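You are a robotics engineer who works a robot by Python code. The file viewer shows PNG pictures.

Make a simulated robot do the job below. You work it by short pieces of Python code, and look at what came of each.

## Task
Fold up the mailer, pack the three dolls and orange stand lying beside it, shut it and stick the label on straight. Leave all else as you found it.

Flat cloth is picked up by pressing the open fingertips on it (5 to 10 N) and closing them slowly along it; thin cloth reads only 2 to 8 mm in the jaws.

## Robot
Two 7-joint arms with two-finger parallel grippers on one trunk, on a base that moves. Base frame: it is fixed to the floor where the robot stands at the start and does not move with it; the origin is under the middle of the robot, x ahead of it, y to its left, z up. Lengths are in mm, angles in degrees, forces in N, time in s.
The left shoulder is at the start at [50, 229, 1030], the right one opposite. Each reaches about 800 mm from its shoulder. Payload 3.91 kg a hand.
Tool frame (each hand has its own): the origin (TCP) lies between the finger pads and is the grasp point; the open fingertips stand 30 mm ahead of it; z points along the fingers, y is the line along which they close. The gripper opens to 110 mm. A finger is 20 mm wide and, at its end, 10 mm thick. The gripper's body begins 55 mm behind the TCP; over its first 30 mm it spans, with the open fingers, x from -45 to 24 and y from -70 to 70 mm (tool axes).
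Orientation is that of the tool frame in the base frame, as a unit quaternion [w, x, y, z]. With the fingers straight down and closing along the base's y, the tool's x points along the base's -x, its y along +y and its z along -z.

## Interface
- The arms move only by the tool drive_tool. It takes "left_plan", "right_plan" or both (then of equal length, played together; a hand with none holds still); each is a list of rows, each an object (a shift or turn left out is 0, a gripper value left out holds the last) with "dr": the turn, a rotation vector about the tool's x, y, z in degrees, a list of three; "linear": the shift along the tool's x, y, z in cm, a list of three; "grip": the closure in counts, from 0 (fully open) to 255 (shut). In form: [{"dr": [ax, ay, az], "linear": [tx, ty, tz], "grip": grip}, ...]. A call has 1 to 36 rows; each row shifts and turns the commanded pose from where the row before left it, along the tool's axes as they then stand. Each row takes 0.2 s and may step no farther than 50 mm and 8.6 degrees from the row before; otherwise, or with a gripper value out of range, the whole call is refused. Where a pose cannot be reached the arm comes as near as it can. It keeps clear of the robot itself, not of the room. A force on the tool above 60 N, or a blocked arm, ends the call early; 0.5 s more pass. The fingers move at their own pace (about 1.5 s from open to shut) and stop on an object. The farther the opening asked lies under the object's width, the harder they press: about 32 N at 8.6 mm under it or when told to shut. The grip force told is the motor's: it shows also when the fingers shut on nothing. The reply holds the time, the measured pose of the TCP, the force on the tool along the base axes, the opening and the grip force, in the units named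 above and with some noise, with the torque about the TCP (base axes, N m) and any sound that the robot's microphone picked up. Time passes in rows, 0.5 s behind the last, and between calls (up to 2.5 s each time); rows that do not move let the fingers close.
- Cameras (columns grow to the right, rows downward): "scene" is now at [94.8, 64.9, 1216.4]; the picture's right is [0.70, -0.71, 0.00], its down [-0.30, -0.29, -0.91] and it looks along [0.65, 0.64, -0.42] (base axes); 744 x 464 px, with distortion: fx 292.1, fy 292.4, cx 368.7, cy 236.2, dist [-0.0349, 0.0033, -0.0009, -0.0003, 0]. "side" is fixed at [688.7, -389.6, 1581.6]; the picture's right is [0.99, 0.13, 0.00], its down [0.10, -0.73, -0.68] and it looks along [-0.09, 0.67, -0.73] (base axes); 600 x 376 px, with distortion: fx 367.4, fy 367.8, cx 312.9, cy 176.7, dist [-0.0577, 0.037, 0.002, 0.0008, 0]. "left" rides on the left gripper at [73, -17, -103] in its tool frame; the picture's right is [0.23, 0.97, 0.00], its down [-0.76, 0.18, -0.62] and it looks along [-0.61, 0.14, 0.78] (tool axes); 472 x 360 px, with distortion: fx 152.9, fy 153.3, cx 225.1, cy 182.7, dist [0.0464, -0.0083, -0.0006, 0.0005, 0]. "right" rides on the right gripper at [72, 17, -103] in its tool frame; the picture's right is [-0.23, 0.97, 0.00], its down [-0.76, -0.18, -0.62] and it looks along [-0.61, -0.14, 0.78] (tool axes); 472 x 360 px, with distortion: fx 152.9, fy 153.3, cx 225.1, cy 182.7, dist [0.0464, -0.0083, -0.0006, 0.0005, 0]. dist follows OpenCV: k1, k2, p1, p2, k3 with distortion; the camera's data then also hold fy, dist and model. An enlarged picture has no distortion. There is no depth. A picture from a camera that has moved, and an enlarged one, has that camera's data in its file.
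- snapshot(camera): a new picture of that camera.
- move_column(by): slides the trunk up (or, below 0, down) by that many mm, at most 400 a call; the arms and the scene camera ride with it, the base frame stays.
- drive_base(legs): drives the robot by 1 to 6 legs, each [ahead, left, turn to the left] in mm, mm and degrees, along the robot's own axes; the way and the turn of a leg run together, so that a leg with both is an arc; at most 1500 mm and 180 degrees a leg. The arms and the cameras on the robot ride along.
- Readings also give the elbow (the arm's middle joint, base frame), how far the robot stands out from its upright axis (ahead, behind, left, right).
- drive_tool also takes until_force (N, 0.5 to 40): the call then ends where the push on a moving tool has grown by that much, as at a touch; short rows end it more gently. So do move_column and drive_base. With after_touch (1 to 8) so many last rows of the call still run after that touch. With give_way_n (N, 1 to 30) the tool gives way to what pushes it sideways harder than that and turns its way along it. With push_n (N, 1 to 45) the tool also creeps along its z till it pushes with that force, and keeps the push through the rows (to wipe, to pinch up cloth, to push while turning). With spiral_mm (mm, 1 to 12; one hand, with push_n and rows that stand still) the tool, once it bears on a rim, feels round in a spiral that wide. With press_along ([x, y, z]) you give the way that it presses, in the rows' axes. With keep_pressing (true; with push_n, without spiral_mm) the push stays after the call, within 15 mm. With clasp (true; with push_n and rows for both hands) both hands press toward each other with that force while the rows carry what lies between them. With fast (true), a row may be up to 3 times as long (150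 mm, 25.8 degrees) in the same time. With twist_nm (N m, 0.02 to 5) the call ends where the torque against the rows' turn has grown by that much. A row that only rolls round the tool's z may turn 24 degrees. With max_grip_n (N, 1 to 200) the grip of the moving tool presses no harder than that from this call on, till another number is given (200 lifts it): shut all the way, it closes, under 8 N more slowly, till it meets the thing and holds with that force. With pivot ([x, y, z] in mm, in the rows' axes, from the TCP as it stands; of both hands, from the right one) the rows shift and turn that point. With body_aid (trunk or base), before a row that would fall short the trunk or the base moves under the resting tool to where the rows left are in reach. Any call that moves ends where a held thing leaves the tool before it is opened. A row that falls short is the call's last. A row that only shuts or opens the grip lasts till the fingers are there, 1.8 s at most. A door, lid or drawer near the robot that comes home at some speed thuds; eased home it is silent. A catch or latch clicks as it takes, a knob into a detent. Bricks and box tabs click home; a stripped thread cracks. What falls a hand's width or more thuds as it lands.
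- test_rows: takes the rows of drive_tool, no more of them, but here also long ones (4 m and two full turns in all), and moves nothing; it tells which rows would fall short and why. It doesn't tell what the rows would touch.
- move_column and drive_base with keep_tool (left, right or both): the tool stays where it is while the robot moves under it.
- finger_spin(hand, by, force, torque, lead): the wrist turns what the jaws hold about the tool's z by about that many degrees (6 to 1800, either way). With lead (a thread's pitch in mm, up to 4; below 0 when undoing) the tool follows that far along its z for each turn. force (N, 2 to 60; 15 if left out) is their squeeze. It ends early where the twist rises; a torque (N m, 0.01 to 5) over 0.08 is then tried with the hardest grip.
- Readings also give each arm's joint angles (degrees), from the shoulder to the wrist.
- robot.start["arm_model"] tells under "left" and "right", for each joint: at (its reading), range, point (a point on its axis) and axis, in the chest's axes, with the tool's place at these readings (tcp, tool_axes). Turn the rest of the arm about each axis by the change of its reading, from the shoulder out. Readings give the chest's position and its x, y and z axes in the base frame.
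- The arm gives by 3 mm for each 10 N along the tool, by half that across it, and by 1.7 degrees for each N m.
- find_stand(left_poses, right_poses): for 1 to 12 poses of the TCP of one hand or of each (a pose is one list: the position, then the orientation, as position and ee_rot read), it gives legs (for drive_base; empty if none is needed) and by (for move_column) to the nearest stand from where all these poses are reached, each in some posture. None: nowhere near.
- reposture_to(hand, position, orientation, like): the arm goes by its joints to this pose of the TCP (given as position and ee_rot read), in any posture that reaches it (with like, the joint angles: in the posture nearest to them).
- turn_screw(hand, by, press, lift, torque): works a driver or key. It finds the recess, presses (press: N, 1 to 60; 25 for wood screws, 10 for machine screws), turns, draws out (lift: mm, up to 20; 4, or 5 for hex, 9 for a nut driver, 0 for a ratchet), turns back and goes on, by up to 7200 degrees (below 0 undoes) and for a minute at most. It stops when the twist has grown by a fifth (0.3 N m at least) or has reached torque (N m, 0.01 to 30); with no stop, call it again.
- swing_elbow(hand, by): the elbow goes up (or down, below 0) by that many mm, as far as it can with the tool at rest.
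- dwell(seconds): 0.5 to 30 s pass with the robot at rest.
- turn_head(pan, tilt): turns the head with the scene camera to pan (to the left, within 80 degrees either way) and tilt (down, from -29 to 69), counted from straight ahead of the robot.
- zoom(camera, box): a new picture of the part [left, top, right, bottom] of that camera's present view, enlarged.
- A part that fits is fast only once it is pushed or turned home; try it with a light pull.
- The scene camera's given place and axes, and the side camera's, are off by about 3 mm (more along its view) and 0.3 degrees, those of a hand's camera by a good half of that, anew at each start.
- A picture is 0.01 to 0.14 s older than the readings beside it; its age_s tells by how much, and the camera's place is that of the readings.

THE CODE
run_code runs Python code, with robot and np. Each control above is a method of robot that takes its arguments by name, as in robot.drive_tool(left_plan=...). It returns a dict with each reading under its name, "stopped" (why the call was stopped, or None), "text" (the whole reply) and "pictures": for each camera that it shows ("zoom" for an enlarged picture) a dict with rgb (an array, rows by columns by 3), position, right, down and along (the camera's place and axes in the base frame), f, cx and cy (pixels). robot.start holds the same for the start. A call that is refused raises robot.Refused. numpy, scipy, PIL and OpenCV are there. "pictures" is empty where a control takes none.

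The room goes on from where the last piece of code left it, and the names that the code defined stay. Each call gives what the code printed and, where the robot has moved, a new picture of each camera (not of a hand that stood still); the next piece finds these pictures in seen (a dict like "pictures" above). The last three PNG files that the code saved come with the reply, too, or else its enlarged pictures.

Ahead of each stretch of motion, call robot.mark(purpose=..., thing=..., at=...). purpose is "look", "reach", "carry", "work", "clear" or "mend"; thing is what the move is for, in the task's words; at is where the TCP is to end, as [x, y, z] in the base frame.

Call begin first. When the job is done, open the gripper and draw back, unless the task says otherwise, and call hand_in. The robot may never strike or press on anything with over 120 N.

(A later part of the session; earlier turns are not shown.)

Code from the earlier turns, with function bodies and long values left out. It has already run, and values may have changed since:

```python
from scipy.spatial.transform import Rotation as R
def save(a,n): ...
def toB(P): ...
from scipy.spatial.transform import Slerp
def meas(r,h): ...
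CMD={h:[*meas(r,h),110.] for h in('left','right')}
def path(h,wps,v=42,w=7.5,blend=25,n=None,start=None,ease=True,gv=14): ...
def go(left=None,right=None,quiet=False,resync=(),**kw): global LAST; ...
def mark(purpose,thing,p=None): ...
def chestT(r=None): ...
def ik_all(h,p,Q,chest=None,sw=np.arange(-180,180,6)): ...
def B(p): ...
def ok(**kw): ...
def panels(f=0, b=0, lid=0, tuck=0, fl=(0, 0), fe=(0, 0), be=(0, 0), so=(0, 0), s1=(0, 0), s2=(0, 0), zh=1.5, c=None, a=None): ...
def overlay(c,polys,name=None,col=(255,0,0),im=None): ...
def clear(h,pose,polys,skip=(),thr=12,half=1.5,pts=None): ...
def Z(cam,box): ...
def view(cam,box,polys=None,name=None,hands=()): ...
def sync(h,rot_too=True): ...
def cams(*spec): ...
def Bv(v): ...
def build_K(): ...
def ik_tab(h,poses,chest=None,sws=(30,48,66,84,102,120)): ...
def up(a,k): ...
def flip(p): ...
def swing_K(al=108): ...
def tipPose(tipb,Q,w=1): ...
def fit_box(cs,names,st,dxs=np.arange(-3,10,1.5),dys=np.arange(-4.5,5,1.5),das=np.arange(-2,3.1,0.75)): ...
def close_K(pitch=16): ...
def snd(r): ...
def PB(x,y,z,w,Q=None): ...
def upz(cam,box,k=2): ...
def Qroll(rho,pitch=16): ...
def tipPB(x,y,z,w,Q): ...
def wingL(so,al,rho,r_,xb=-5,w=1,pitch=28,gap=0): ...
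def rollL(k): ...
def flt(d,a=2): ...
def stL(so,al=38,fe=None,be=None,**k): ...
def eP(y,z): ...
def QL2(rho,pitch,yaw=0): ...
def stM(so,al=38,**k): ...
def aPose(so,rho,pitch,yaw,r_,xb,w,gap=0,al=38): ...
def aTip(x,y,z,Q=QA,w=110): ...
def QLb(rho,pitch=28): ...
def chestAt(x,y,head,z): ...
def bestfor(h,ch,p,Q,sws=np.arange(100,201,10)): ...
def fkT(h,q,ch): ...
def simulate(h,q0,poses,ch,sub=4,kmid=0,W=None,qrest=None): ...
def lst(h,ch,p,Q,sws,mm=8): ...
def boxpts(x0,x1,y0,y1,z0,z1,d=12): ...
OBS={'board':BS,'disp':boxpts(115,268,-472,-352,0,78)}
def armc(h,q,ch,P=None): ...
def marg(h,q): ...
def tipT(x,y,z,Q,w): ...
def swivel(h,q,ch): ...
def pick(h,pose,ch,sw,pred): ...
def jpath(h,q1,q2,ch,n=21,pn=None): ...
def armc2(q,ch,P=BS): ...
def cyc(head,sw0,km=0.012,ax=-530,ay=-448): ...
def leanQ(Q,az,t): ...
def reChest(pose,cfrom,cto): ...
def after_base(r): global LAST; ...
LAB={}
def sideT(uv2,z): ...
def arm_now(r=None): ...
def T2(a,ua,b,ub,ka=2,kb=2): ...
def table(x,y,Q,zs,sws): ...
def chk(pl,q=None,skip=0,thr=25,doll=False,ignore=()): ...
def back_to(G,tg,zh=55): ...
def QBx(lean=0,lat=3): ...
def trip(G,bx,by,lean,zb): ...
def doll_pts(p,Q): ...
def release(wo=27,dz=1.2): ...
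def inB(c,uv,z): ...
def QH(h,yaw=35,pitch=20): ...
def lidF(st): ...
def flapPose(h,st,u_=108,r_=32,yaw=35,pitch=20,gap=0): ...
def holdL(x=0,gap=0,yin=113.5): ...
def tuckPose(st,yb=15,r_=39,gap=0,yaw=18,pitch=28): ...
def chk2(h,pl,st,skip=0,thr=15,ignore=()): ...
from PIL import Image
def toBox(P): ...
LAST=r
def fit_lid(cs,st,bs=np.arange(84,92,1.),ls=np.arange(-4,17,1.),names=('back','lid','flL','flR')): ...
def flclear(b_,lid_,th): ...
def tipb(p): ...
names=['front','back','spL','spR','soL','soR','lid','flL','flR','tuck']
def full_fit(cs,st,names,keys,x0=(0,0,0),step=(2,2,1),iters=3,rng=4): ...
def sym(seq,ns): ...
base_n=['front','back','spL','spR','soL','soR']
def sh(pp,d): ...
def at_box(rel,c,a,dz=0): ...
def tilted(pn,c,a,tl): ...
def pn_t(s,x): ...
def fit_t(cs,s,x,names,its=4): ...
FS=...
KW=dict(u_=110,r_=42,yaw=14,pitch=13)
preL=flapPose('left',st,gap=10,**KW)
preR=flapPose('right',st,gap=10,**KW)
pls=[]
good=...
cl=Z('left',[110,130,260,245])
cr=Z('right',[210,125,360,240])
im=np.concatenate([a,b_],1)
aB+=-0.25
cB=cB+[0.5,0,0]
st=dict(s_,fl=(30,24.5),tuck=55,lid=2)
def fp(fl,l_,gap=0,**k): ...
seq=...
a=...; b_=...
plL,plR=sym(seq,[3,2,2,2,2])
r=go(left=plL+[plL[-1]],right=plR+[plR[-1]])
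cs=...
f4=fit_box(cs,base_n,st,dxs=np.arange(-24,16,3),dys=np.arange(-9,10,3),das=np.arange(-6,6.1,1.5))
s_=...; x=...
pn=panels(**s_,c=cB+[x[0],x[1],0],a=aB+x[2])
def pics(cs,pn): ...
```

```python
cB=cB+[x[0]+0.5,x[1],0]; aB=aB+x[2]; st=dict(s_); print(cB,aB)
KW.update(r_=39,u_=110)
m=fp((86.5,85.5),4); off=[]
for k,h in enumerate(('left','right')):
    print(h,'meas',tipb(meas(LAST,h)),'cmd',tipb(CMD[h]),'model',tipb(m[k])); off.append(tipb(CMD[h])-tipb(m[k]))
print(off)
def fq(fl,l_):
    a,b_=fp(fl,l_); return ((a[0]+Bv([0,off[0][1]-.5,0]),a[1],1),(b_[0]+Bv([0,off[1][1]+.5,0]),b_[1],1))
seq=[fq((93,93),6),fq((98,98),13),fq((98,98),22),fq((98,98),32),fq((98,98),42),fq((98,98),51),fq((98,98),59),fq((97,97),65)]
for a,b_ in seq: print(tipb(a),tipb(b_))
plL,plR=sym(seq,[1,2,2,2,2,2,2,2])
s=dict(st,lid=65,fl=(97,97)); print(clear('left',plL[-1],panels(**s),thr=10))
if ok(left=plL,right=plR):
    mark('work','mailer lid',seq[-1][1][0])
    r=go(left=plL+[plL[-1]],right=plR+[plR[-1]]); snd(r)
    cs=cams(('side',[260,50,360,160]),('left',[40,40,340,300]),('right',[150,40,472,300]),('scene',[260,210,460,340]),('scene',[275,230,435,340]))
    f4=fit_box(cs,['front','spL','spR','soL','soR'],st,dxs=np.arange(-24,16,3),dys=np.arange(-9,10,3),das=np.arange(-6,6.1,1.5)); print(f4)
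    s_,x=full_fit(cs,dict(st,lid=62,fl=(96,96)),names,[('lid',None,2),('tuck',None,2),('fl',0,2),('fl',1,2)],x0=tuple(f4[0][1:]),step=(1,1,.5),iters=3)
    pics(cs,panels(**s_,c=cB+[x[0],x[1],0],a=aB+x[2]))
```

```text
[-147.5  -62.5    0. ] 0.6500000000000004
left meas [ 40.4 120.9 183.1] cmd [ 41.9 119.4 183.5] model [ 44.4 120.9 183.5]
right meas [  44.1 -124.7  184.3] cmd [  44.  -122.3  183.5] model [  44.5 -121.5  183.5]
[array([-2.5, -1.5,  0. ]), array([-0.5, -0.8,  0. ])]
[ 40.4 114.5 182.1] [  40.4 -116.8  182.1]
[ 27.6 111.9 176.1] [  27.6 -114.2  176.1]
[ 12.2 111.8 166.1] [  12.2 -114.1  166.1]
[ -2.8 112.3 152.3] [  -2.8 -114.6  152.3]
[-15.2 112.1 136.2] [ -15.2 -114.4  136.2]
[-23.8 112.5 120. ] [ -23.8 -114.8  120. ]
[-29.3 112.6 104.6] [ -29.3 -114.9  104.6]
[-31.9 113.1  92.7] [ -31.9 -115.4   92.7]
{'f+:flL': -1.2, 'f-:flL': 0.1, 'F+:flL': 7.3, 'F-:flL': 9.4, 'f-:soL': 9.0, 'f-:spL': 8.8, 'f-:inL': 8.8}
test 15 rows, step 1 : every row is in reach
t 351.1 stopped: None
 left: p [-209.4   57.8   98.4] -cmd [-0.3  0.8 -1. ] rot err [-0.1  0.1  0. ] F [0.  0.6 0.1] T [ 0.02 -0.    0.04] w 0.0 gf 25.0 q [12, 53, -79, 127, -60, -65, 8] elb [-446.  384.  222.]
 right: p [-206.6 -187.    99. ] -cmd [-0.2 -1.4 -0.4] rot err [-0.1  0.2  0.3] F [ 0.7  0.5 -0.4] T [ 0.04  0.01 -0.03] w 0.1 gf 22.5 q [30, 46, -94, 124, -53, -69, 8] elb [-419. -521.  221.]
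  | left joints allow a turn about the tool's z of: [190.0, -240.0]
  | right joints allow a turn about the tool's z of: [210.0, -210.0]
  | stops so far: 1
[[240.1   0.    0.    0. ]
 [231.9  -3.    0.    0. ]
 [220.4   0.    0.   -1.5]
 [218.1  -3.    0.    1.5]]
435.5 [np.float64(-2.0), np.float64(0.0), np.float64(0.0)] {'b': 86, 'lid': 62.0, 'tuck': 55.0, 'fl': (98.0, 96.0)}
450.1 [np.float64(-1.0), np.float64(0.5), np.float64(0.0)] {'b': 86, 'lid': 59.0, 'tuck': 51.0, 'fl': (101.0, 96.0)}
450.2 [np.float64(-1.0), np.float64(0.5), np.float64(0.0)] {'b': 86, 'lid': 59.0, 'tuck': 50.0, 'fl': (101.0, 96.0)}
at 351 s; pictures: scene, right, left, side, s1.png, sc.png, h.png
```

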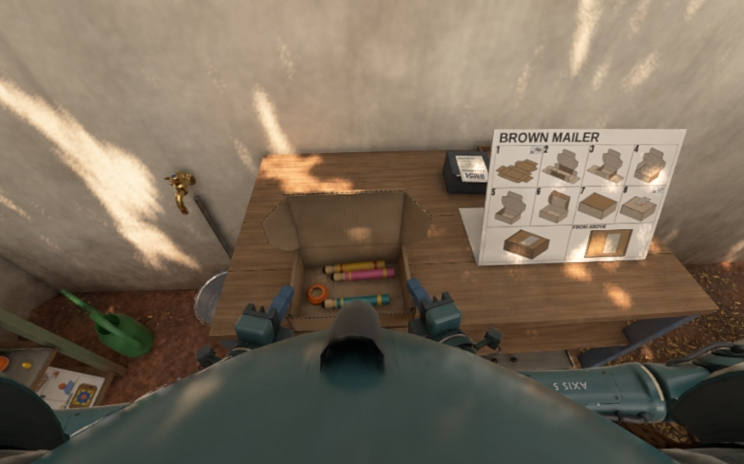

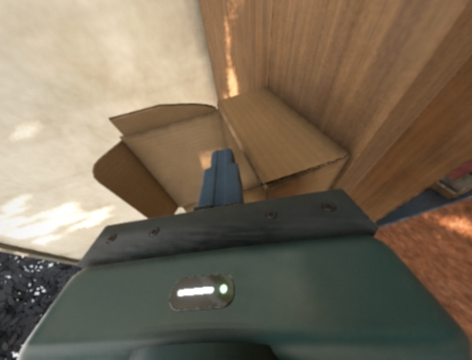

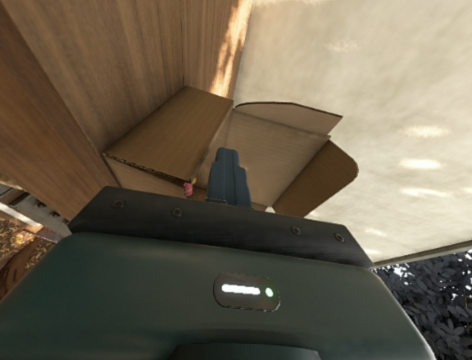

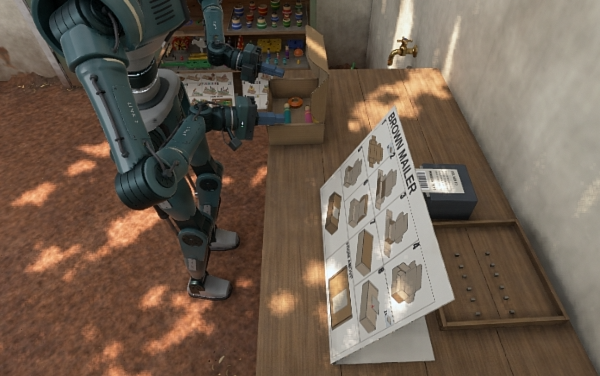

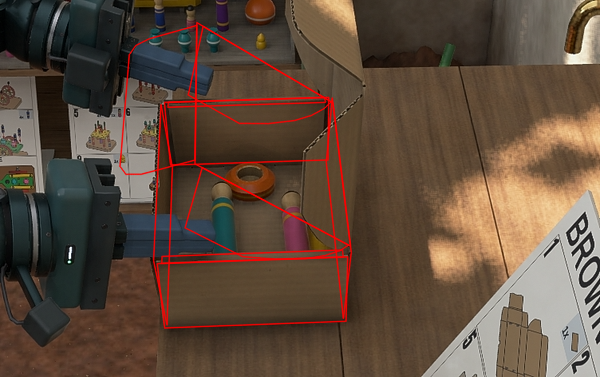

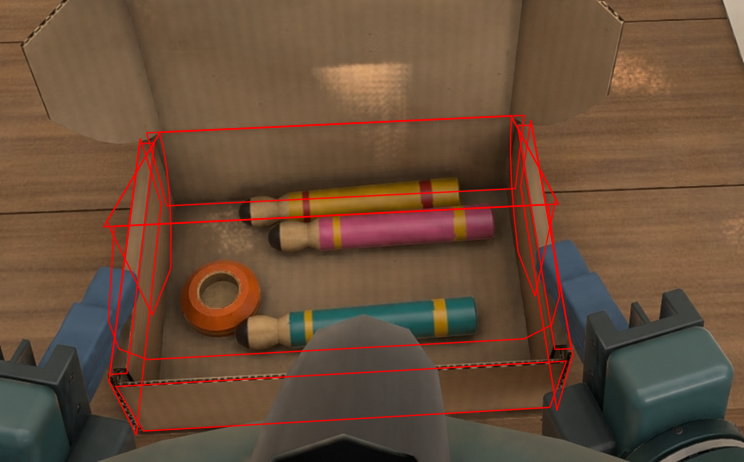

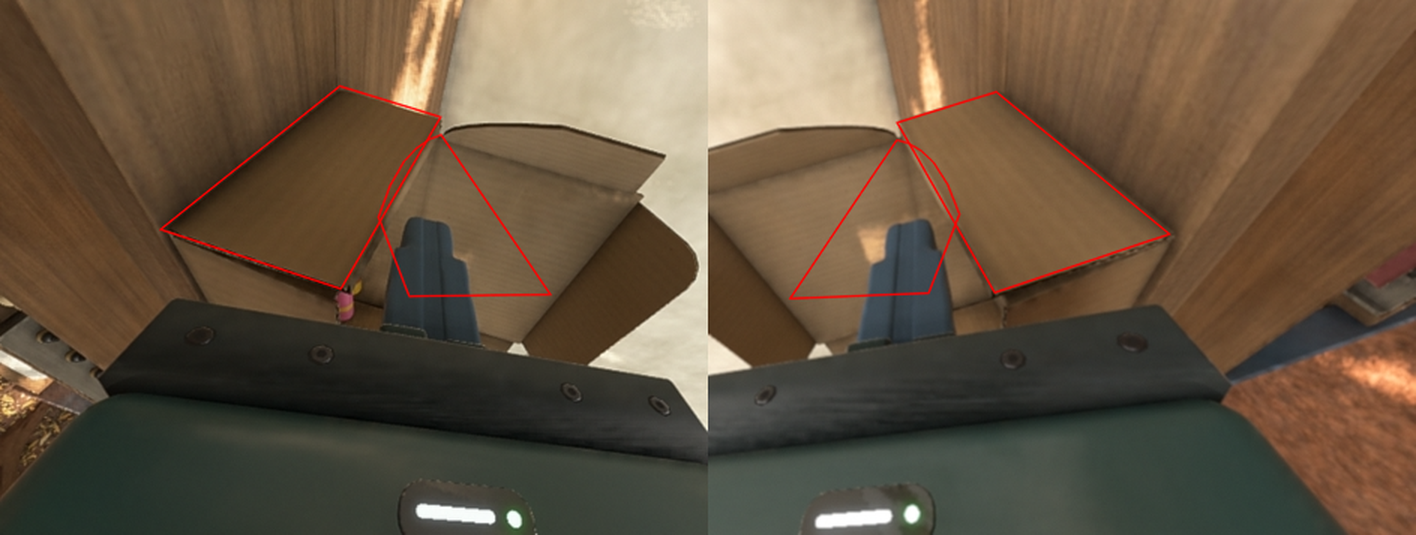

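```python
cs=cams(('side',[270,20,370,160]),('left',[40,40,380,300]),('right',[80,40,420,300]),('scene',[250,160,450,290]),('scene',[275,230,435,340]))
s_,x=full_fit(cs,dict(st,lid=4,fl=(52,52),tuck=55),names,[('lid',None,1.5),('fl',0,3),('fl',1,3),('tuck',None,2)],x0=(-1,0.5,0),step=(1,1,.5),iters=3)
pn=panels(**s_,c=cB+[x[0],x[1],0],a=aB+x[2])
a=np.array(overlay(cs[1][0],[pn[n] for n in('flL','soL','lid','tuck')]))[...,:3]; b_=np.array(overlay(cs[2][0],[pn[n] for n in('flR','soR','lid','tuck')]))[...,:3]; im=np.concatenate([a,b_],1); Image.fromarray(im).resize((im.shape[1]*3//2,im.shape[0]*3//2),Image.LANCZOS).save('h.png')
save(overlay(cs[3][0],[pn[n] for n in names]),'sc.png')
cl=Z('left',[185,75,265,135]); cr=Z('right',[190,75,270,135]); im=np.concatenate([cl['rgb'],cr['rgb']],1); Image.fromarray(im).resize((im.shape[1]*3//2,im.shape[0]*3//2),Image.LANCZOS).save('h2.png')
print(robot.start['arm_model']['right']['range'])
```

```text
480.8 [-1, 0.5, 0.0] {'b': 86, 'lid': 1.0, 'tuck': 55.0, 'fl': (49.0, 46.0)}
489.0 [-1.0, 0.5, 0.25] {'b': 86, 'lid': 1.0, 'tuck': 55.0, 'fl': (49.0, 47.5)}
489.0 [-1.0, 0.5, 0.25] {'b': 86, 'lid': 1.0, 'tuck': 55.0, 'fl': (49.0, 47.5)}
[[-66.0, 170.0], [-23.0, 147.0], [-147.0, 147.0], [2.0, 144.0], [-164.0, 164.0], [-115.0, 115.0], [-172.0, 172.0]]
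at 351 s; pictures: h.png, sc.png, h2.png
```

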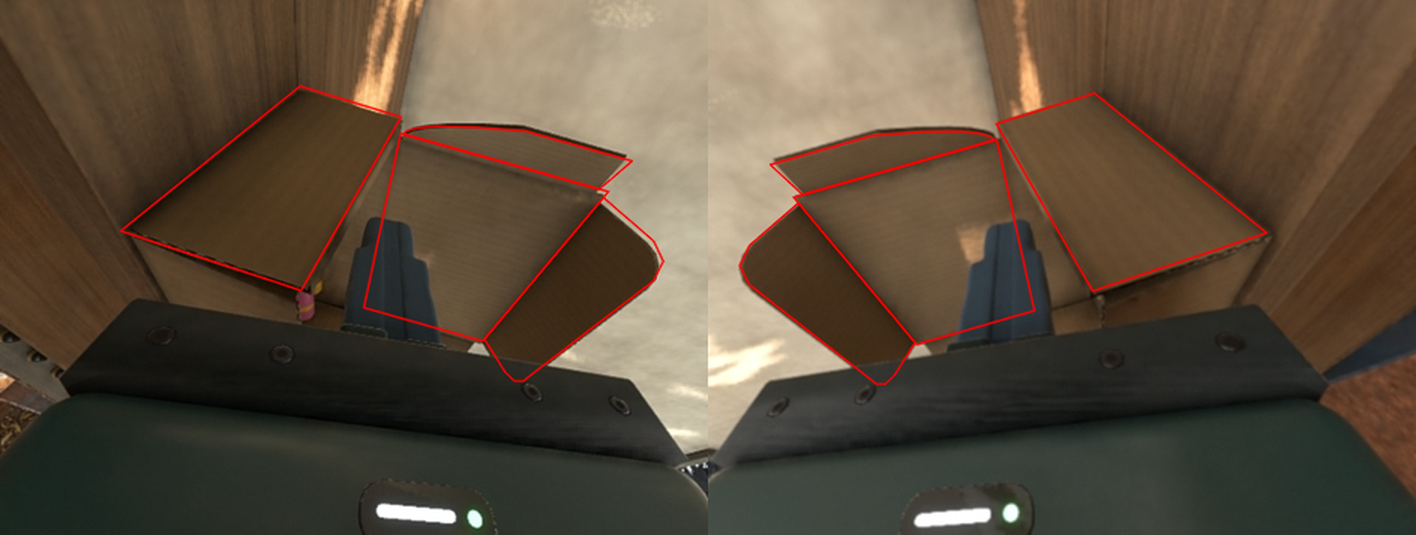

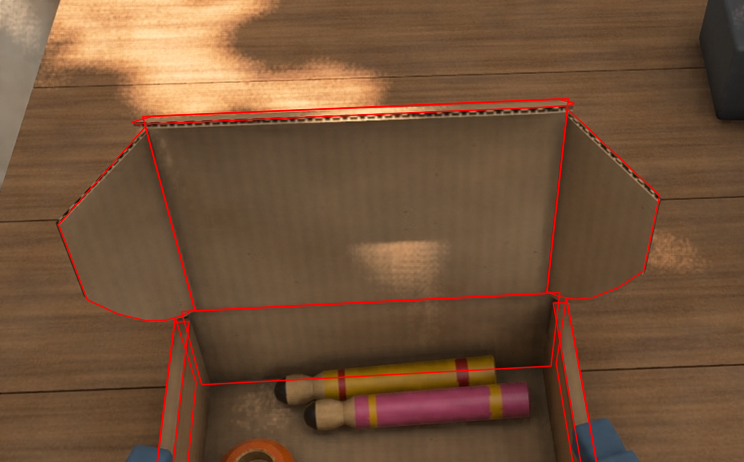

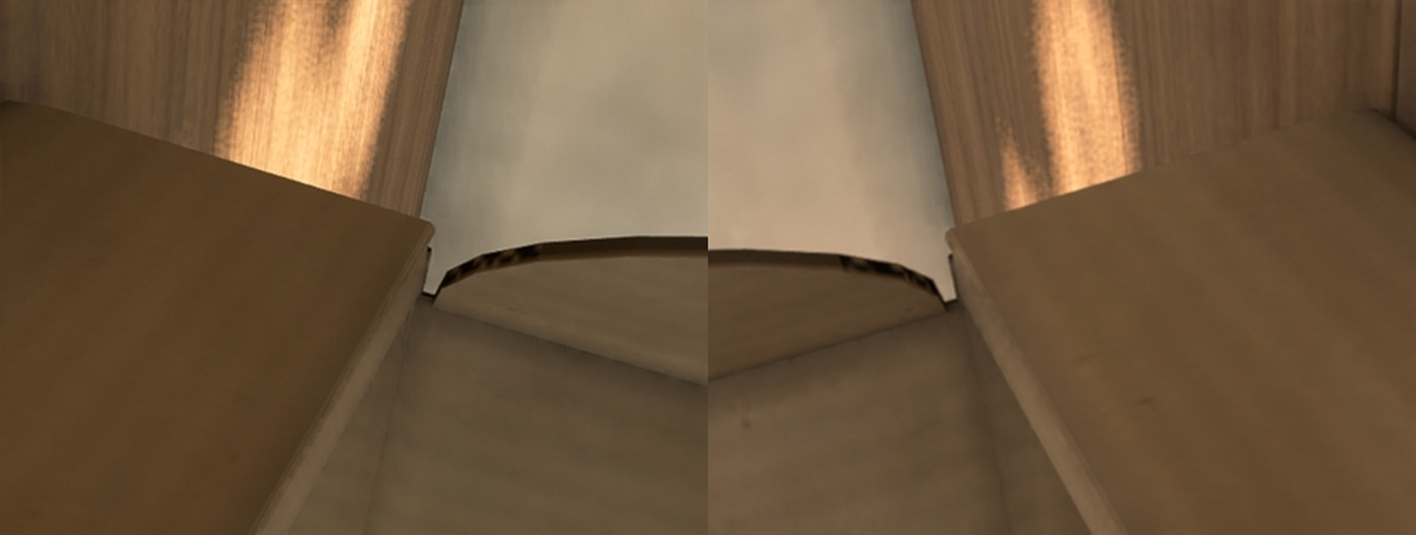

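```python
cB=cB+[x[0],x[1],0]; aB=aB+x[2]; st=dict(s_,lid=1.5); print(cB,aB,st)
def pinchPose(st,ut=104,rt=40,beta=27,w=0,back=0,h='right',side=0):
    s=1 if h=='left' else -1; o,u,n,yv=lidF(st); th=np.radians(st['fl'][0 if s>0 else 1]); be=np.radians(beta)
    d=yv*s*np.cos(th)+n*np.sin(th); no=yv*s*np.sin(th)-n*np.cos(th)
    z=-(np.cos(be)*u+np.sin(be)*d); xx=np.sin(be)*u-np.cos(be)*d; Q=np.array([xx,np.cross(z,xx),z]).T
    tip=o+yv*s*107.2+u*ut+d*rt+no*side
    return (tip-(30+back)*z,Q,w)
c_now,a_now=cB.copy(),aB
nowL,nowR=tuple(CMD['left']),tuple(CMD['right'])
def chain(c,a,verbose=True):
    global cB,aB
    cB,aB=np.array(c,float),a
    try:
        d=cB-c_now; out={}
        L=[(nowL[0]+d,nowL[1],1)]; Rr=[(nowR[0]+d,nowR[1],1)]
        FS=[((49,47.5),1.5),((65,65),2),((80,80),4),((97,97),10),((97,97),25),((97,97),40),((97,97),52),((97,97),64)]
        preR=pinchPose(st,w=36,back=38); preL=flapPose('left',st,gap=10,**KW)
        up=(Rr[0][0]+Bv([-10,-35,70]),Slerp([0,1],R.from_matrix([Rr[0][1],preR[1]]))(.35).as_matrix(),14)
        plR=path('right',[Rr[0]],start=nowR)+path('right',[up,preR],start=Rr[0],blend=40); nR=len(plR)
        plL=path('left',[L[0]],start=nowL)+path('left',[(L[0][0]+Bv([5,35,45]),L[0][1],1),preL],start=L[0],blend=40); nL=len(plL)
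        chk2('right',plR,st,skip=4); chk2('left',plL,st,skip=4)
        for h,pl,full in(('right',plR,[pinchPose(dict(st,fl=fl,lid=l_),w=3) for fl,l_ in FS]),('left',plL,[flapPose('left',dict(st,fl=fl,lid=l_),**KW) for fl,l_ in FS])):
            if h=='right': full.append(pinchPose(dict(st,fl=(93,93),lid=64),w=12,back=85))
            dn=path(h,full,start=pl[-1],blend=2,ease=False)
            qs=simulate(h,LAST[h+'_joint angles'],pl+dn,chestT(),sub=2,kmid=.012); print('  ',h,'margin',round(min(marg(h,q) for q in qs)),np.round(qs[-1]).astype(int).tolist())
            if verbose:
                for (fl,l_),p in zip(FS+[((93,93),64)],full): print('    ',fl,l_,tipb(p),{k:v for k,v in clear(h,p,panels(**dict(st,fl=fl,lid=l_)),thr=13,pts=OBS).items() if not(k[0] in 'fF' and k.split(':')[1] in('flR','flL'))})
            out[h]=pl+dn
        return out
    finally: cB,aB=c_now.copy(),a_now
o1=chain((-85,-66,0),0.9)
o2=chain((-70,-75,0),0.9,False)
```

```text
[-148.5  -62.     0. ] 0.9000000000000004 {'f': 86, 'b': 86, 'lid': 1.5, 'tuck': 55.0, 'fl': (49.0, 47.5), 'fe': (90, 90), 'be': (90, 90), 'so': (90, 90), 's1': (89, 88), 's2': (92, 93)}
right 20 margin -30 [ 138.   -6. -177.  100.   49.   27.  -81.] {'f+:flR': (4.9, 16)}
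left 8 margin 16 [ 33.  58. -64. 122. -24. -49.  -3.] {'f+:flL': (3.7, 6), 'f-:flL': (3.8, 6), 'F+:flL': (10.0, 7), 'F-:flL': (10.5, 7)}
   right margin -30 [80, -24, -167, 116, 24, -126, 1]
     (49, 47.5) 1.5 [  55.9 -134.2  178.7] {}
     (65, 65) 2 [  48.2 -124.1  178.7] {}
     (80, 80) 4 [  41.4 -114.1  177.5] {'body:tuck': 10.8}
     (97, 97) 10 [  30.5 -102.3  172.8] {'F-:tuck': 12.1, 'body:tuck': 2.3}
     (97, 97) 25 [   6.5 -102.3  156.4] {'F-:tuck': 12.1, 'body:tuck': 2.3}
     (97, 97) 40 [ -12.4 -102.3  134.3] {'F-:tuck': 12.1, 'body:tuck': 2.3}
     (97, 97) 52 [ -23.  -102.3  113.6] {'F-:tuck': 12.1, 'body:tuck': 2.3}
     (97, 97) 64 [ -29.1 -102.3   91.1] {'F+:front': 7.7, 'F-:front': 9.7, 'F-:tuck': 12.1, 'body:tuck': 2.3, 'f+:feR': 8.4, 'F+:feR': 8.1, 'f+:soR': 8.8, 'F+:soR': 7.0, 'f+:spR': 6.4, 'f-:spR': 12.5, 'F+:spR': 6.5, 'f+:inR': 6.4, 'f-:inR': 12.5, 'F+:inR': 6.8}
     (93, 93) 64 [-114.1 -103.1   95.4] {}
   left margin 16 [16, 49, -71, 122, -51, -58, 4]
     (49, 47.5) 1.5 [ 63.9 153.4 184.5] {}
     (65, 65) 2 [ 53.6 139.  184.6] {}
     (80, 80) 4 [ 45.1 125.2 183.5] {}
     (97, 97) 10 [ 33.  114.4 178.8] {}
     (97, 97) 25 [  7.5 114.3 162.3] {}
     (97, 97) 40 [-13.  114.8 139.6] {}
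     (97, 97) 52 [-24.6 115.  118.1] {}
     (97, 97) 64 [-31.5 115.1  94.7] {'f-:feL': 12.3, 'f-:soL': 11.0, 'F-:soL': 12.2, 'f-:spL': 10.8, 'F-:spL': 12.1, 'f-:inL': 10.8, 'F-:inL': 12.1}
right 20 margin -28 [ 136.   -1. -175.   97.   36.   26.  -72.] {'f+:flR': (4.9, 16)}
left 8 margin 18 [ 35.  55. -65. 119. -22. -48.  -5.] {'f+:flL': (3.7, 6), 'f-:flL': (3.8, 6), 'F+:flL': (10.0, 7), 'F-:flL': (10.5, 7)}
   right margin -28 [81, -23, -169, 115, 23, -123, 2]
   left margin 18 [18, 47, -71, 120, -48, -57, 3]
at 351 s; pictures: none, as the robot has not moved
```

```python
def with_box(c,a,f):
    global cB,aB
    old=cB,aB; cB,aB=np.array(c,float),a
    try: return f()
    finally: cB,aB=old
def keyposes(ut=106,rt=40,beta=28,lend=64):
    k=dict(ut=ut,rt=rt,beta=beta)
    return [pinchPose(st,back=38,**k),pinchPose(dict(st,fl=(97,97),lid=10),**k),pinchPose(dict(st,fl=(97,97),lid=38),**k),pinchPose(dict(st,fl=(97,97),lid=lend),**k),pinchPose(dict(st,fl=(93,93),lid=lend),back=80,**k)]
print(LAST['right_joint angles'])
for c,ch in(((-80,-75,0),chestT()),((-80,-75,0),chestAt(-561,-75,-2.7,300)),((-80,-75,0),chestAt(-680,-75,-2.7,421)),((-80,-75,0),chestAt(-680,-75,-2.7,300))):
    print('chest',ch[0])
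    for i,p in enumerate(with_box(c,0.9,keyposes)):
        o,d=ik_all('right',p[0],p[1],ch,sw=np.arange(20,140,10)); o=[x for x in o if abs(x['q'][6])<150]
        o.sort(key=lambda x:-x['m'])
        print(i,round(d),' | '.join('s%d m%d %s'%(x['s'],x['m'],np.round(x['q']).astype(int).tolist()) for x in o[:3]))
```

```text
[29.7, 45.9, -94.5, 124.4, -53.4, -68.6, 7.9]
chest [-561.64665343  -73.80742978  421.5       ]
0 423 s80 m43 [78, 44, -76, 100, -100, 71, 10] | s90 m43 [89, 44, -90, 100, -94, 63, 11] | s100 m43 [99, 44, -104, 100, -88, 55, 11]
1 384 s100 m34 [93, 28, -105, 110, -128, 75, 94] | s100 m34 [93, 28, -105, 110, 52, -75, -86] | s90 m33 [83, 30, -95, 110, 48, -82, -91]
2 328 s20 m21 [8, 15, -44, 123, -28, -75, -128] | s30 m21 [15, 21, -51, 123, -25, -79, -120] | s40 m21 [23, 26, -59, 123, -22, -82, -112]
3 399 s20 m37 [-1, 21, -52, 106, 104, 54, 96] | s20 m37 [-1, 21, -52, 106, -76, -54, -84] | s30 m37 [6, 25, -61, 106, 108, 61, 98]
4 362 s20 m28 [-3, 31, -65, 115, 100, 66, 97] | s20 m28 [-3, 31, -65, 115, -80, -66, -83] | s30 m28 [6, 33, -76, 115, 104, 74, 98]
chest [-561.  -75.  300.]
0 437 s100 m45 [114, 42, -102, 96, -74, 66, 8] | s90 m41 [104, 43, -88, 96, -81, 74, 9] | s80 m33 [94, 42, -75, 96, -88, 81, 10]
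1 382 s110 m33 [114, 28, -107, 110, -106, 75, 89] | s110 m33 [114, 28, -107, 110, 74, -75, -91] | s100 m32 [105, 29, -96, 110, 69, -83, -94]
2 281 s20 m11 [22, 7, -41, 133, -20, -97, -141] | s30 m11 [29, 14, -46, 133, -15, -100, -132] | s40 m11 [36, 20, -53, 133, -10, -102, -123]
3 310 s20 m17 [3, 20, -50, 127, 122, 61, 69] | s20 m17 [3, 20, -50, 127, -58, -61, -111] | s30 m17 [11, 25, -58, 127, 124, 69, 75]
4 261 s20 m7 [0, 30, -64, 137, 113, 71, 72] | s20 m7 [0, 30, -64, 137, -67, -71, -108] | s30 m7 [10, 33, -73, 137, 115, 80, 76]
chest [-680.  -75.  421.]
0 541 s90 m49 [89, 27, -90, 63, -84, 64, -11] | s80 m45 [83, 26, -79, 63, -93, 69, -11] | s100 m45 [95, 26, -101, 63, -75, 59, -12]
1 495 s90 m42 [84, 20, -93, 79, 53, -70, -109] | s100 m42 [90, 19, -103, 79, -120, 65, 75] | s100 m42 [90, 19, -103, 79, 60, -65, -105]
2 422 s50 m43 [40, 22, -61, 100, -10, -71, -110] | s60 m42 [47, 25, -70, 100, -6, -72, -102] | s90 m42 [72, 27, -101, 100, 5, -72, -77]
3 468 s60 m46 [35, 23, -79, 88, -53, -65, -70] | s70 m44 [43, 24, -89, 88, -48, -71, -65] | s50 m44 [28, 21, -69, 88, -58, -59, -75]
4 414 s30 m41 [7, 22, -55, 102, 110, 53, 93] | s30 m41 [7, 22, -55, 102, -70, -53, -87] | s40 m41 [14, 26, -64, 102, 114, 60, 97]
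chest [-680.  -75.  300.]
0 553 s100 m44 [107, 24, -100, 58, -68, 70, -13] | s90 m40 [101, 24, -89, 58, -77, 75, -12] | s110 m36 [112, 23, -111, 58, -59, 66, -16]
1 494 s100 m41 [102, 20, -98, 80, 71, -73, -112] | s100 m41 [102, 20, -98, 80, -109, 73, 68] | s110 m39 [109, 18, -108, 80, -102, 67, 70]
2 387 s90 m35 [84, 30, -94, 109, 21, -79, -86] | s100 m35 [93, 28, -104, 109, 25, -76, -78] | s80 m33 [75, 29, -83, 109, 16, -82, -94]
3 395 s30 m36 [21, 16, -46, 107, -46, -55, -109] | s40 m36 [27, 21, -55, 107, -44, -61, -102] | s50 m36 [34, 25, -64, 107, -41, -66, -95]
4 330 s20 m21 [5, 17, -44, 122, 129, 54, 62] | s20 m21 [5, 17, -44, 122, -51, -54, -118] | s30 m21 [12, 23, -51, 122, 130, 61, 68]
at 351 s; pictures: none, as the robot has not moved
```

```python
pn=panels(**st)
for h in('left','right'): print(h,tipb(meas(LAST,h)),clear(h,(*meas(LAST,h),1),pn,thr=10))
shift=np.array([68,-10,0.])
pls=[]
for h,dz in(('left',12.5),('right',13)):
    p0,Q0,_=CMD[h]
    pl=[(p0+[0,0,-dz*f],Q0,1) for f in(.45,.8,1)]+[(p0+[0,0,-dz]+shift*f,Q0,1) for f in(.03,.11,.24,.40,.57,.74,.88,.97,1,1,1)]
    pls.append(pl)
if ok(left=pls[0],right=pls[1]):
    mark('mend','mailer',pls[1][-1][0])
    r=go(left=pls[0],right=pls[1]); snd(r)
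    cs=cams(('side',[270,20,370,160]),('left',[40,40,380,300]),('right',[80,40,420,300]),('scene',[255,140,455,270]),('scene',[275,205,435,315]))
    f4=fit_box(cs,base_n,st,dxs=np.arange(0,76,4),dys=np.arange(-15,4,3),das=np.arange(-4.5,4.6,1.5)); print(f4)
```

```text
left [-30.6 113.6  91.7] {'f-:feL': 9.4, 'f-:soL': 8.0, 'F-:soL': 9.1, 'f-:spL': 7.8, 'F-:spL': 9.0, 'f-:inL': 7.8, 'F-:inL': 9.0}
right [ -31.6 -117.2   92.2] {'f+:feR': 9.9, 'f+:soR': 8.5, 'F+:soR': 9.8, 'f+:spR': 8.2, 'F+:spR': 9.6, 'f+:inR': 8.2, 'F+:inR': 9.9}
test 14 rows, step 1 : every row is in reach
t 354.0 stopped: None
 left: p [-143.2   46.8   87.6] -cmd [-2.1 -0.2  0.7] rot err [-0.6 -0.   0.1] F [-2.6 -0.4  5.7] T [-0.07 -0.08 -0.01] w 0.0 gf 24.7 q [18, 48, -74, 118, -53, -58, 8] elb [-415.  361.  211.]
 right: p [-138.7 -196.4   89.2] -cmd [-0.3 -0.8  2.8] rot err [0.1 0.2 0.2] F [-1.8  0.6  3.4] T [ 0.01 -0.03  0.  ] w 0.1 gf 22.4 q [36, 44, -91, 115, -48, -60, 12] elb [-396. -515.  231.]
  | left_mean force: [-2.26, -0.84, 5.21]
  | right_mean force: [-1.42, 0.01, 3.37]
  | left joints allow a turn about the tool's z of: [210.0, -260.0]
  | right joints allow a turn about the tool's z of: [260.0, -210.0]
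  | stops so far: 1
[[266.9  68.   -9.    0. ]
 [260.8  68.   -9.   -1.5]
 [248.4  68.  -15.   -1.5]
 [248.2  64.   -9.   -1.5]]
at 354 s; pictures: scene, right, left, side, 775_zoom.png, 776_zoom.png, 777_zoom.png
```

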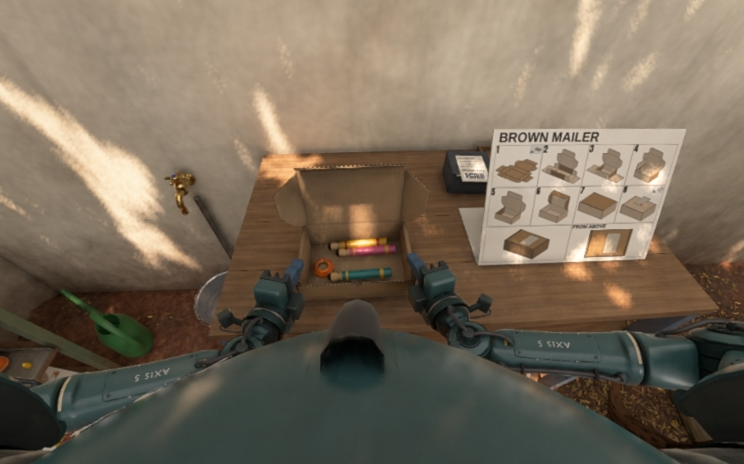

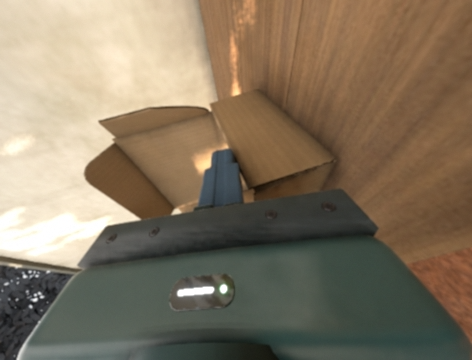

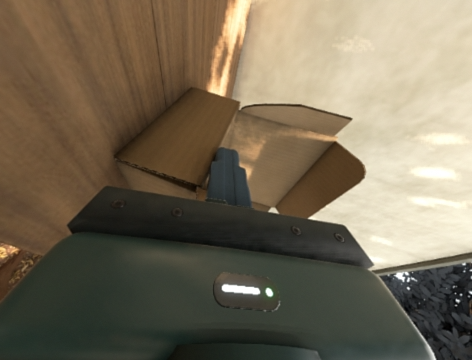

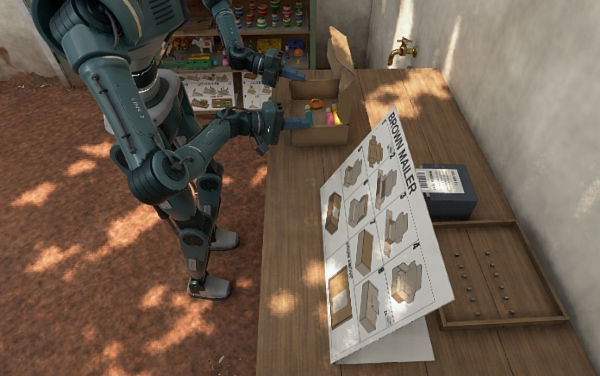

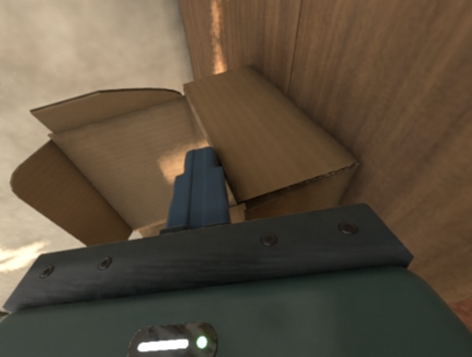

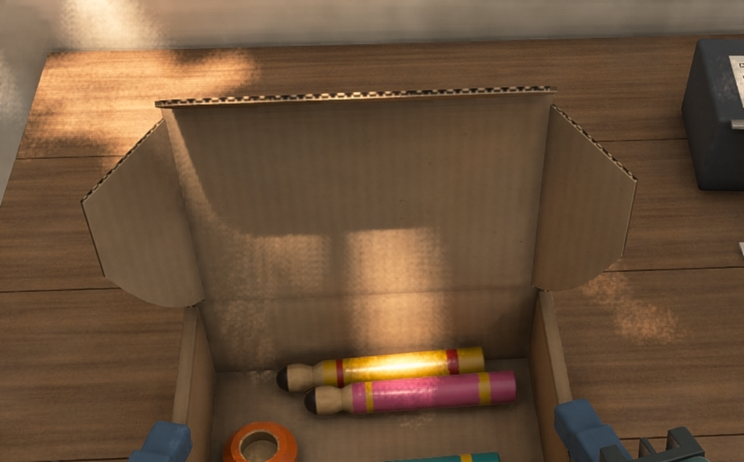

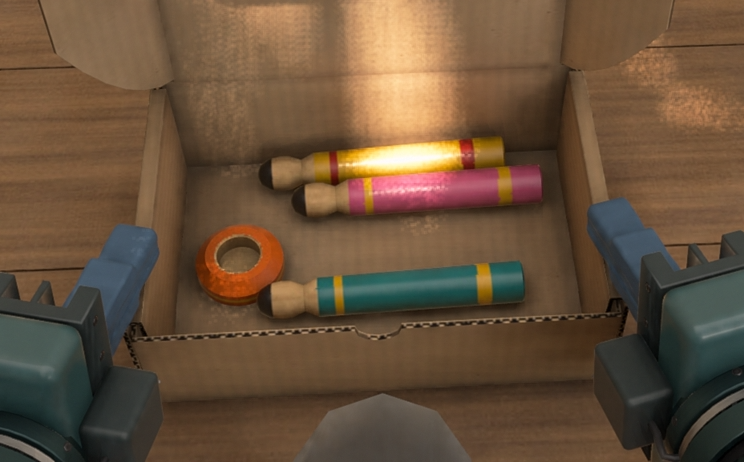

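```python
s_,x=full_fit(cs,st,names,[('lid',None,1),('fl',0,1.5),('fl',1,1.5),('tuck',None,1.5)],x0=(68,-9,-.5),step=(1,1,.5),iters=3)
cB=cB+[x[0],x[1],0]; aB=aB+x[2]; st=dict(s_); print(cB,aB,st)
PK=dict(ut=106,rt=40,beta=29)
def skewPose(st,thh,w,back=0,rg=48):
    # hand turned for flap angle thh, jaws centred on the flap as it stands (at radius rg)
    p=pinchPose(dict(st,fl=(thh,thh)),w=w,back=back,**PK); o,u,n,yv=lidF(st)
    g=lambda th:(-yv*np.cos(np.radians(th))+n*np.sin(np.radians(th)))*rg
    return (p[0]+g(st['fl'][1])-g(thh),p[1],w)
preR=skewPose(st,63,34,back=40)
o,d=ik_all('right',preR[0],preR[1],sw=np.arange(50,120,10)); o=[x for x in o if x['q'][5]<0]
for x_ in o: print(x_['s'],round(x_['m']),np.round(x_['q']).astype(int).tolist())
def jpath(h,q0,q1,p0,p1,n,lift=None):
    ch=chestT(); f0=fkT(h,np.array(q0,float),ch); f1=fkT(h,np.array(q1,float),ch); out=[]
    e0=p0[0]-f0[0]; e1=p1[0]-f1[0]; r0=R.from_matrix(p0[1]@f0[1].T).as_rotvec(); r1=R.from_matrix(p1[1]@f1[1].T).as_rotvec()
    wt=np.ones(n); wt[0]=wt[-1]=.45; ts=np.cumsum(wt)/wt.sum()
    for t in ts:
        f=fkT(h,np.array(q0)+(np.array(q1)-q0)*t,ch)
        out.append((f[0]+e0+(e1-e0)*t+(lift(t) if lift else 0),R.from_rotvec(r0+(r1-r0)*t).as_matrix()@f[1],p0[2]+(p1[2]-p0[2])*min(1,max(0,(t-.3)/.5))))
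    return out
q0=np.array(LAST['right_joint angles']); q1=[x_ for x_ in o if x_['s']==80][0]['q']
sync('right',False); CMD['right'][2]=1.
pl=jpath('right',q0,q1,tuple(CMD['right']),preR,20)
print([tipb(p).round().tolist() for p in pl])
print(max(np.degrees(R.from_matrix(a[1].T@b[1]).magnitude()) for a,b in zip(pl,pl[1:])))
chk2('right',pl,st,thr=25)
```

```text
495.4 [67, -10, 0.0] {'b': 86, 'lid': 1.5, 'tuck': 53.5, 'fl': (49.0, 47.5)}
500.8 [67.0, -10.0, 0.25] {'b': 86, 'lid': 1.5, 'tuck': 53.5, 'fl': (49.0, 46.75)}
500.8 [67.0, -10.0, 0.25] {'b': 86, 'lid': 1.5, 'tuck': 53.5, 'fl': (49.0, 46.75)}
[-81.5 -72.    0. ] 1.1500000000000004 {'f': 86, 'b': 86, 'lid': 1.5, 'tuck': 53.5, 'fl': (49.0, 46.75), 'fe': (90, 90), 'be': (90, 90), 'so': (90, 90), 's1': (89, 88), 's2': (92, 93)}
50 12 [53, 30, -43, 105, 53, -95, -160]
60 17 [60, 35, -53, 105, 59, -88, -155]
70 21 [69, 39, -64, 105, 65, -81, -151]
80 24 [78, 42, -77, 105, 70, -74, -148]
90 26 [89, 43, -90, 105, 75, -66, -146]
100 28 [99, 42, -104, 105, 80, -58, -144]
110 30 [109, 39, -116, 105, 85, -50, -142]
[[-23.0, -122.0, 81.0], [-8.0, -133.0, 81.0], [5.0, -144.0, 81.0], [17.0, -153.0, 82.0], [28.0, -162.0, 84.0], [37.0, -169.0, 87.0], [45.0, -176.0, 90.0], [51.0, -181.0, 95.0], [56.0, -185.0, 100.0], [60.0, -187.0, 106.0], [63.0, -188.0, 113.0], [65.0, -188.0, 121.0], [66.0, -186.0, 130.0], [65.0, -183.0, 140.0], [63.0, -178.0, 151.0], [60.0, -173.0, 163.0], [56.0, -166.0, 177.0], [51.0, -158.0, 192.0], [45.0, -149.0, 208.0], [42.0, -145.0, 216.0]]
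7.458380460065943
right 20 margin 27 [  90.   43.  -92.  105.   76.  -65. -145.] {'F+:front': (9.0, 0), 'F-:front': (21.8, 0), 'f+:feR': (-0.3, 0), 'f-:feR': (10.7, 0), 'F+:feR': (2.1, 0), 'F-:feR': (15.6, 0), 'f+:soR': (-2.2, 0), 'f-:soR': (7.2, 1), 'F+:soR': (-1.4, 0), 'F-:soR': (14.2, 0), 'f+:spR': (-2.5, 0), 'f-:spR': (7.2, 1), 'F+:spR': (-1.1, 0), 'F-:spR': (14.1, 0), 'f+:inR': (1.2, 0), 'f-:inR': (7.4, 0), 'F+:inR': (6.5, 0), 'F-:inR': (15.0, 0), 'body:front': (22.8, 1), 'body:feR': (23.4, 1), 'f+:beR': (23.9, 2), 'body:soR': (21.8, 2), 'conn:front': (20.3, 3), 'body:spR': (23.4, 2), 'conn:feR': (21.2, 3), 'conn:soR': (20.1, 3), 'conn:spR': (22.9, 3), 'F-:flR': (-7.7, 15), 'body:flR': (9.6, 10), 'f-:flR': (-6.5, 16), 'body:tuck': (17.1, 15), 'f+:flR': (18.8, 18)}
at 354 s; pictures: none, as the robot has not moved
```

```python
lift=lambda t: Bv([-48*np.sin(np.pi*t)**1.3,0,0])+np.array([0,0,62*np.sin(np.pi*t**0.9)**0.8]) if t<0.999 else np.zeros(3)
pl=jpath('right',q0,q1,tuple(CMD['right']),preR,20,lift)
print([tipb(p).round().tolist() for p in pl])
chk2('right',pl,st,thr=22,skip=1)
qs=simulate('right',q0,pl,chestT(),sub=2,kmid=.012); print('arm-board',round(min(armc2(q,chestT()) for q in qs)))
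print(clear('right',skewPose(st,63,34),panels(**st),thr=20))
good=ok(right=pl)
```

```text
[[-25.0, -122.0, 92.0], [-16.0, -133.0, 105.0], [-10.0, -144.0, 116.0], [-5.0, -153.0, 125.0], [-1.0, -162.0, 134.0], [2.0, -169.0, 142.0], [4.0, -176.0, 149.0], [6.0, -181.0, 156.0], [9.0, -185.0, 162.0], [12.0, -187.0, 168.0], [16.0, -188.0, 173.0], [20.0, -188.0, 178.0], [25.0, -186.0, 183.0], [30.0, -183.0, 188.0], [34.0, -178.0, 193.0], [39.0, -173.0, 199.0], [42.0, -166.0, 204.0], [44.0, -158.0, 210.0], [44.0, -149.0, 216.0], [42.0, -145.0, 216.0]]
right 20 margin 18 [  85.   43.  -85.  105.   73.  -69. -146.] {'f+:soR': (20.8, 1), 'f+:spR': (20.8, 1), 'f-:flR': (2.8, 14), 'f+:flR': (19.5, 19)}
arm-board 206
{'f+:flR': 11.7, 'f-:flR': 10.1, 'F+:flR': 12.1, 'F-:flR': 14.6}
test 20 rows, step 1 : every row is in reach
at 354 s; pictures: scene, side
```

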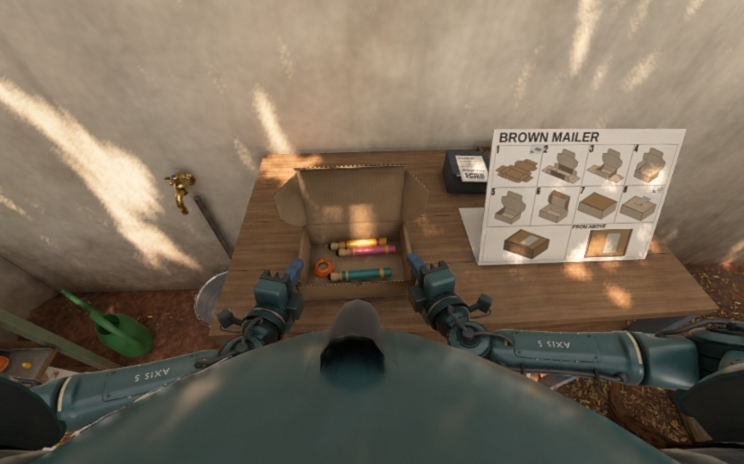

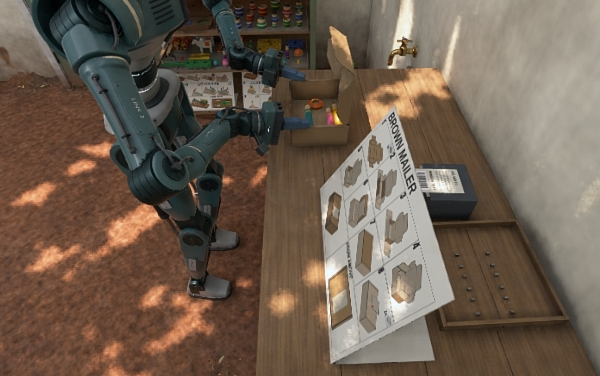

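```python
from scipy.interpolate import CubicSpline
def retip(pl,p0,tips_,ts=None):
    K=np.array([p0[0]+30*p0[1][:,2]]+[B(t) for t in tips_]+[pl[-1][0]+30*pl[-1][1][:,2]])
    s=np.r_[0,np.cumsum(np.linalg.norm(np.diff(K,axis=0),axis=1))]; f=CubicSpline(s/s[-1],K,bc_type='natural')
    n=len(pl); wt=np.ones(n); wt[0]=wt[-1]=.45; t=np.cumsum(wt)/wt.sum()
    return [(f(tt)-30*p[1][:,2],p[1],p[2]) for tt,p in zip(t,pl)]
pl=retip(pl,tuple(CMD['right']),[(-28,-130,125),(-10,-150,185),(20,-155,222)])
print([tipb(p).round().tolist() for p in pl])
chk2('right',pl,st,thr=22,skip=2)
mn=min(min(clear('right',p,panels(**st),thr=30).values(),default=30) for p in pl[2:]); print(mn)
if mn>9 and ok(right=pl):
    mark('reach','mailer lid right side flap',preR[0])
    r=go(right=pl+[pl[-1]]); snd(r)
    pn=panels(**st)
    c=view('right',[110,40,350,230],[pn[k] for k in('flR','lid','tuck','spR')],'r1.png',hands=('right',))
    c2=view('scene',[360,130,480,230],[pn[k] for k in('flR','lid','tuck','spR')],'sc.png',hands=('right',))
```

```text
[[-30.0, -118.0, 86.0], [-30.0, -121.0, 95.0], [-30.0, -124.0, 105.0], [-29.0, -126.0, 114.0], [-28.0, -129.0, 123.0], [-27.0, -132.0, 132.0], [-25.0, -135.0, 140.0], [-23.0, -138.0, 149.0], [-21.0, -141.0, 157.0], [-18.0, -144.0, 166.0], [-14.0, -147.0, 175.0], [-10.0, -150.0, 185.0], [-5.0, -153.0, 195.0], [0.0, -155.0, 205.0], [6.0, -156.0, 213.0], [13.0, -156.0, 219.0], [21.0, -155.0, 222.0], [29.0, -152.0, 221.0], [38.0, -147.0, 218.0], [42.0, -145.0, 216.0]]
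right 20 margin 15 [  80.   42.  -79.  105.   71.  -72. -148.] {'f+:feR': (20.5, 2), 'f+:soR': (19.0, 2), 'f+:spR': (19.0, 2), 'f+:inR': (19.8, 2), 'f+:flR': (19.5, 19)}
19.0
test 20 rows, step 1 : every row is in reach
t 358.9 stopped: None
 left: p [-142.    46.3   88.4] -cmd [-0.8 -0.7  1.5] rot err [-0.5 -0.   0.1] F [-1.4 -0.6  4.6] T [-0.03 -0.11 -0.02] w 0.0 gf 25.1 q [18, 48, -74, 118, -53, -58, 8] elb [-413.  362.  211.]
 right: p [ -49.7 -223.   242. ] -cmd [-1.3  0.2 -1.1] rot err [0.2 0.  0.1] F [-0.  -0.2 -1.1] T [-0.   -0.01  0.01] w 33.4 gf 0.1 q [84, 43, -84, 105, 73, -69, -146] elb [-292. -517.  403.]
  | right joints allow a turn about the tool's z of: [360.0, -30.0]
  | stops so far: 1
at 359 s; pictures: scene, right, side, r1.png, sc.png
```

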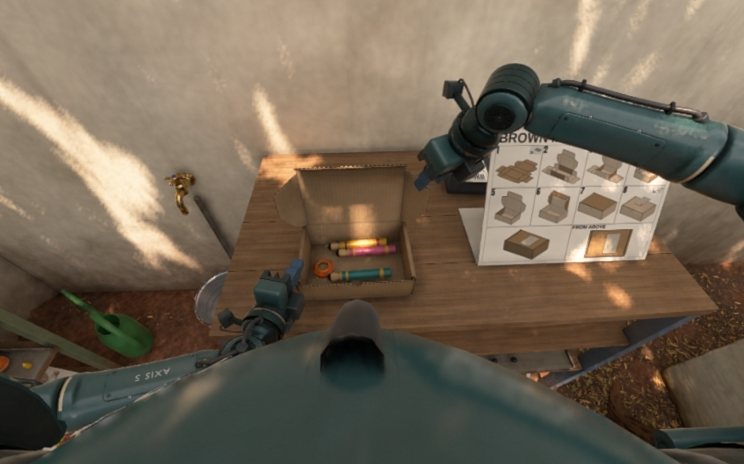

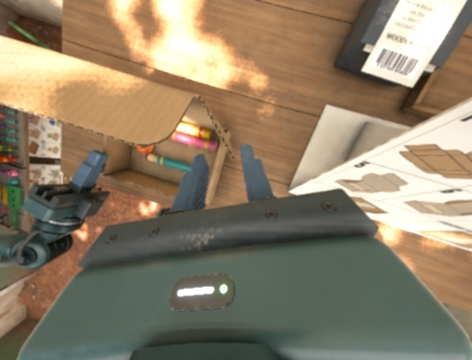

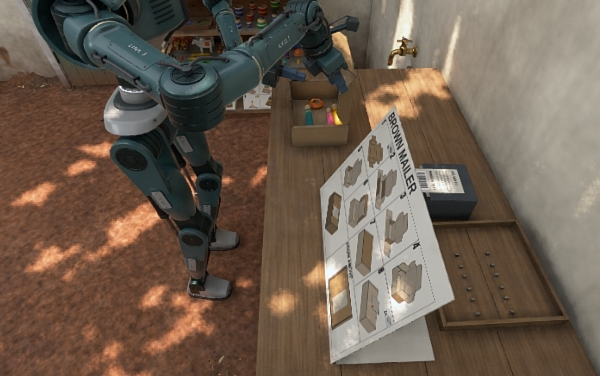

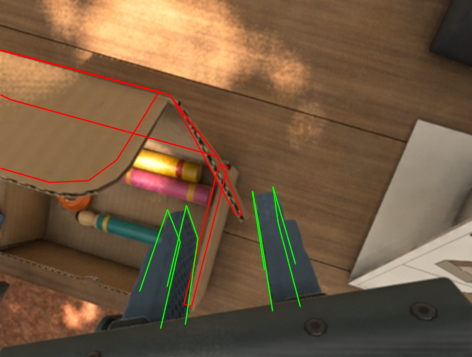

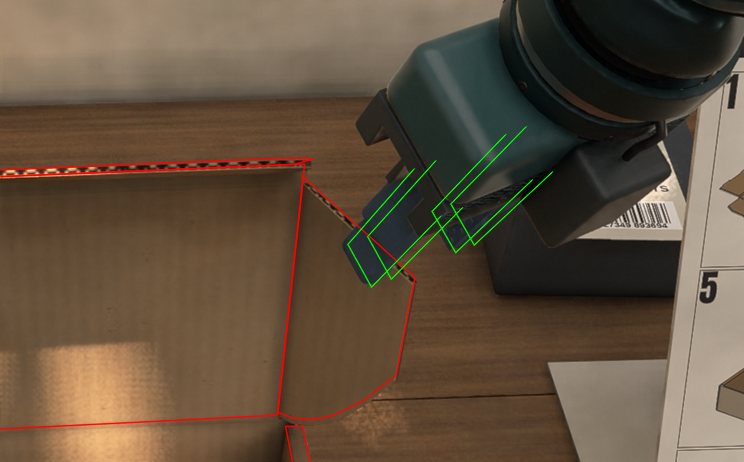

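```python
LAB['r2']=Z('right',[340,0,472,100]); Image.fromarray(LAB['r2']['rgb']).resize((944,714),Image.LANCZOS).save('lab.png')
c=Z('right',[0,20,260,220]); pn=panels(**st)
print(toBox(toB(c['position'])).round(1))
im=overlay(c,[pn['tuck'],pn['flR']])
overlay(c,[panels(**dict(st,tuck=62))['tuck']],col=(0,255,0),im=im); overlay(c,[panels(**dict(st,tuck=45))['tuck']],col=(0,0,255),im=im)
im=im.resize((im.width*2,im.height*2),Image.LANCZOS) if hasattr(im,'resize') and not isinstance(im,np.ndarray) else Image.fromarray(im).resize((944,720),Image.LANCZOS); im.save('r1.png')
```

```text
[  53.5 -163.4  367.1]
at 359 s; pictures: lab.png, r1.png
```

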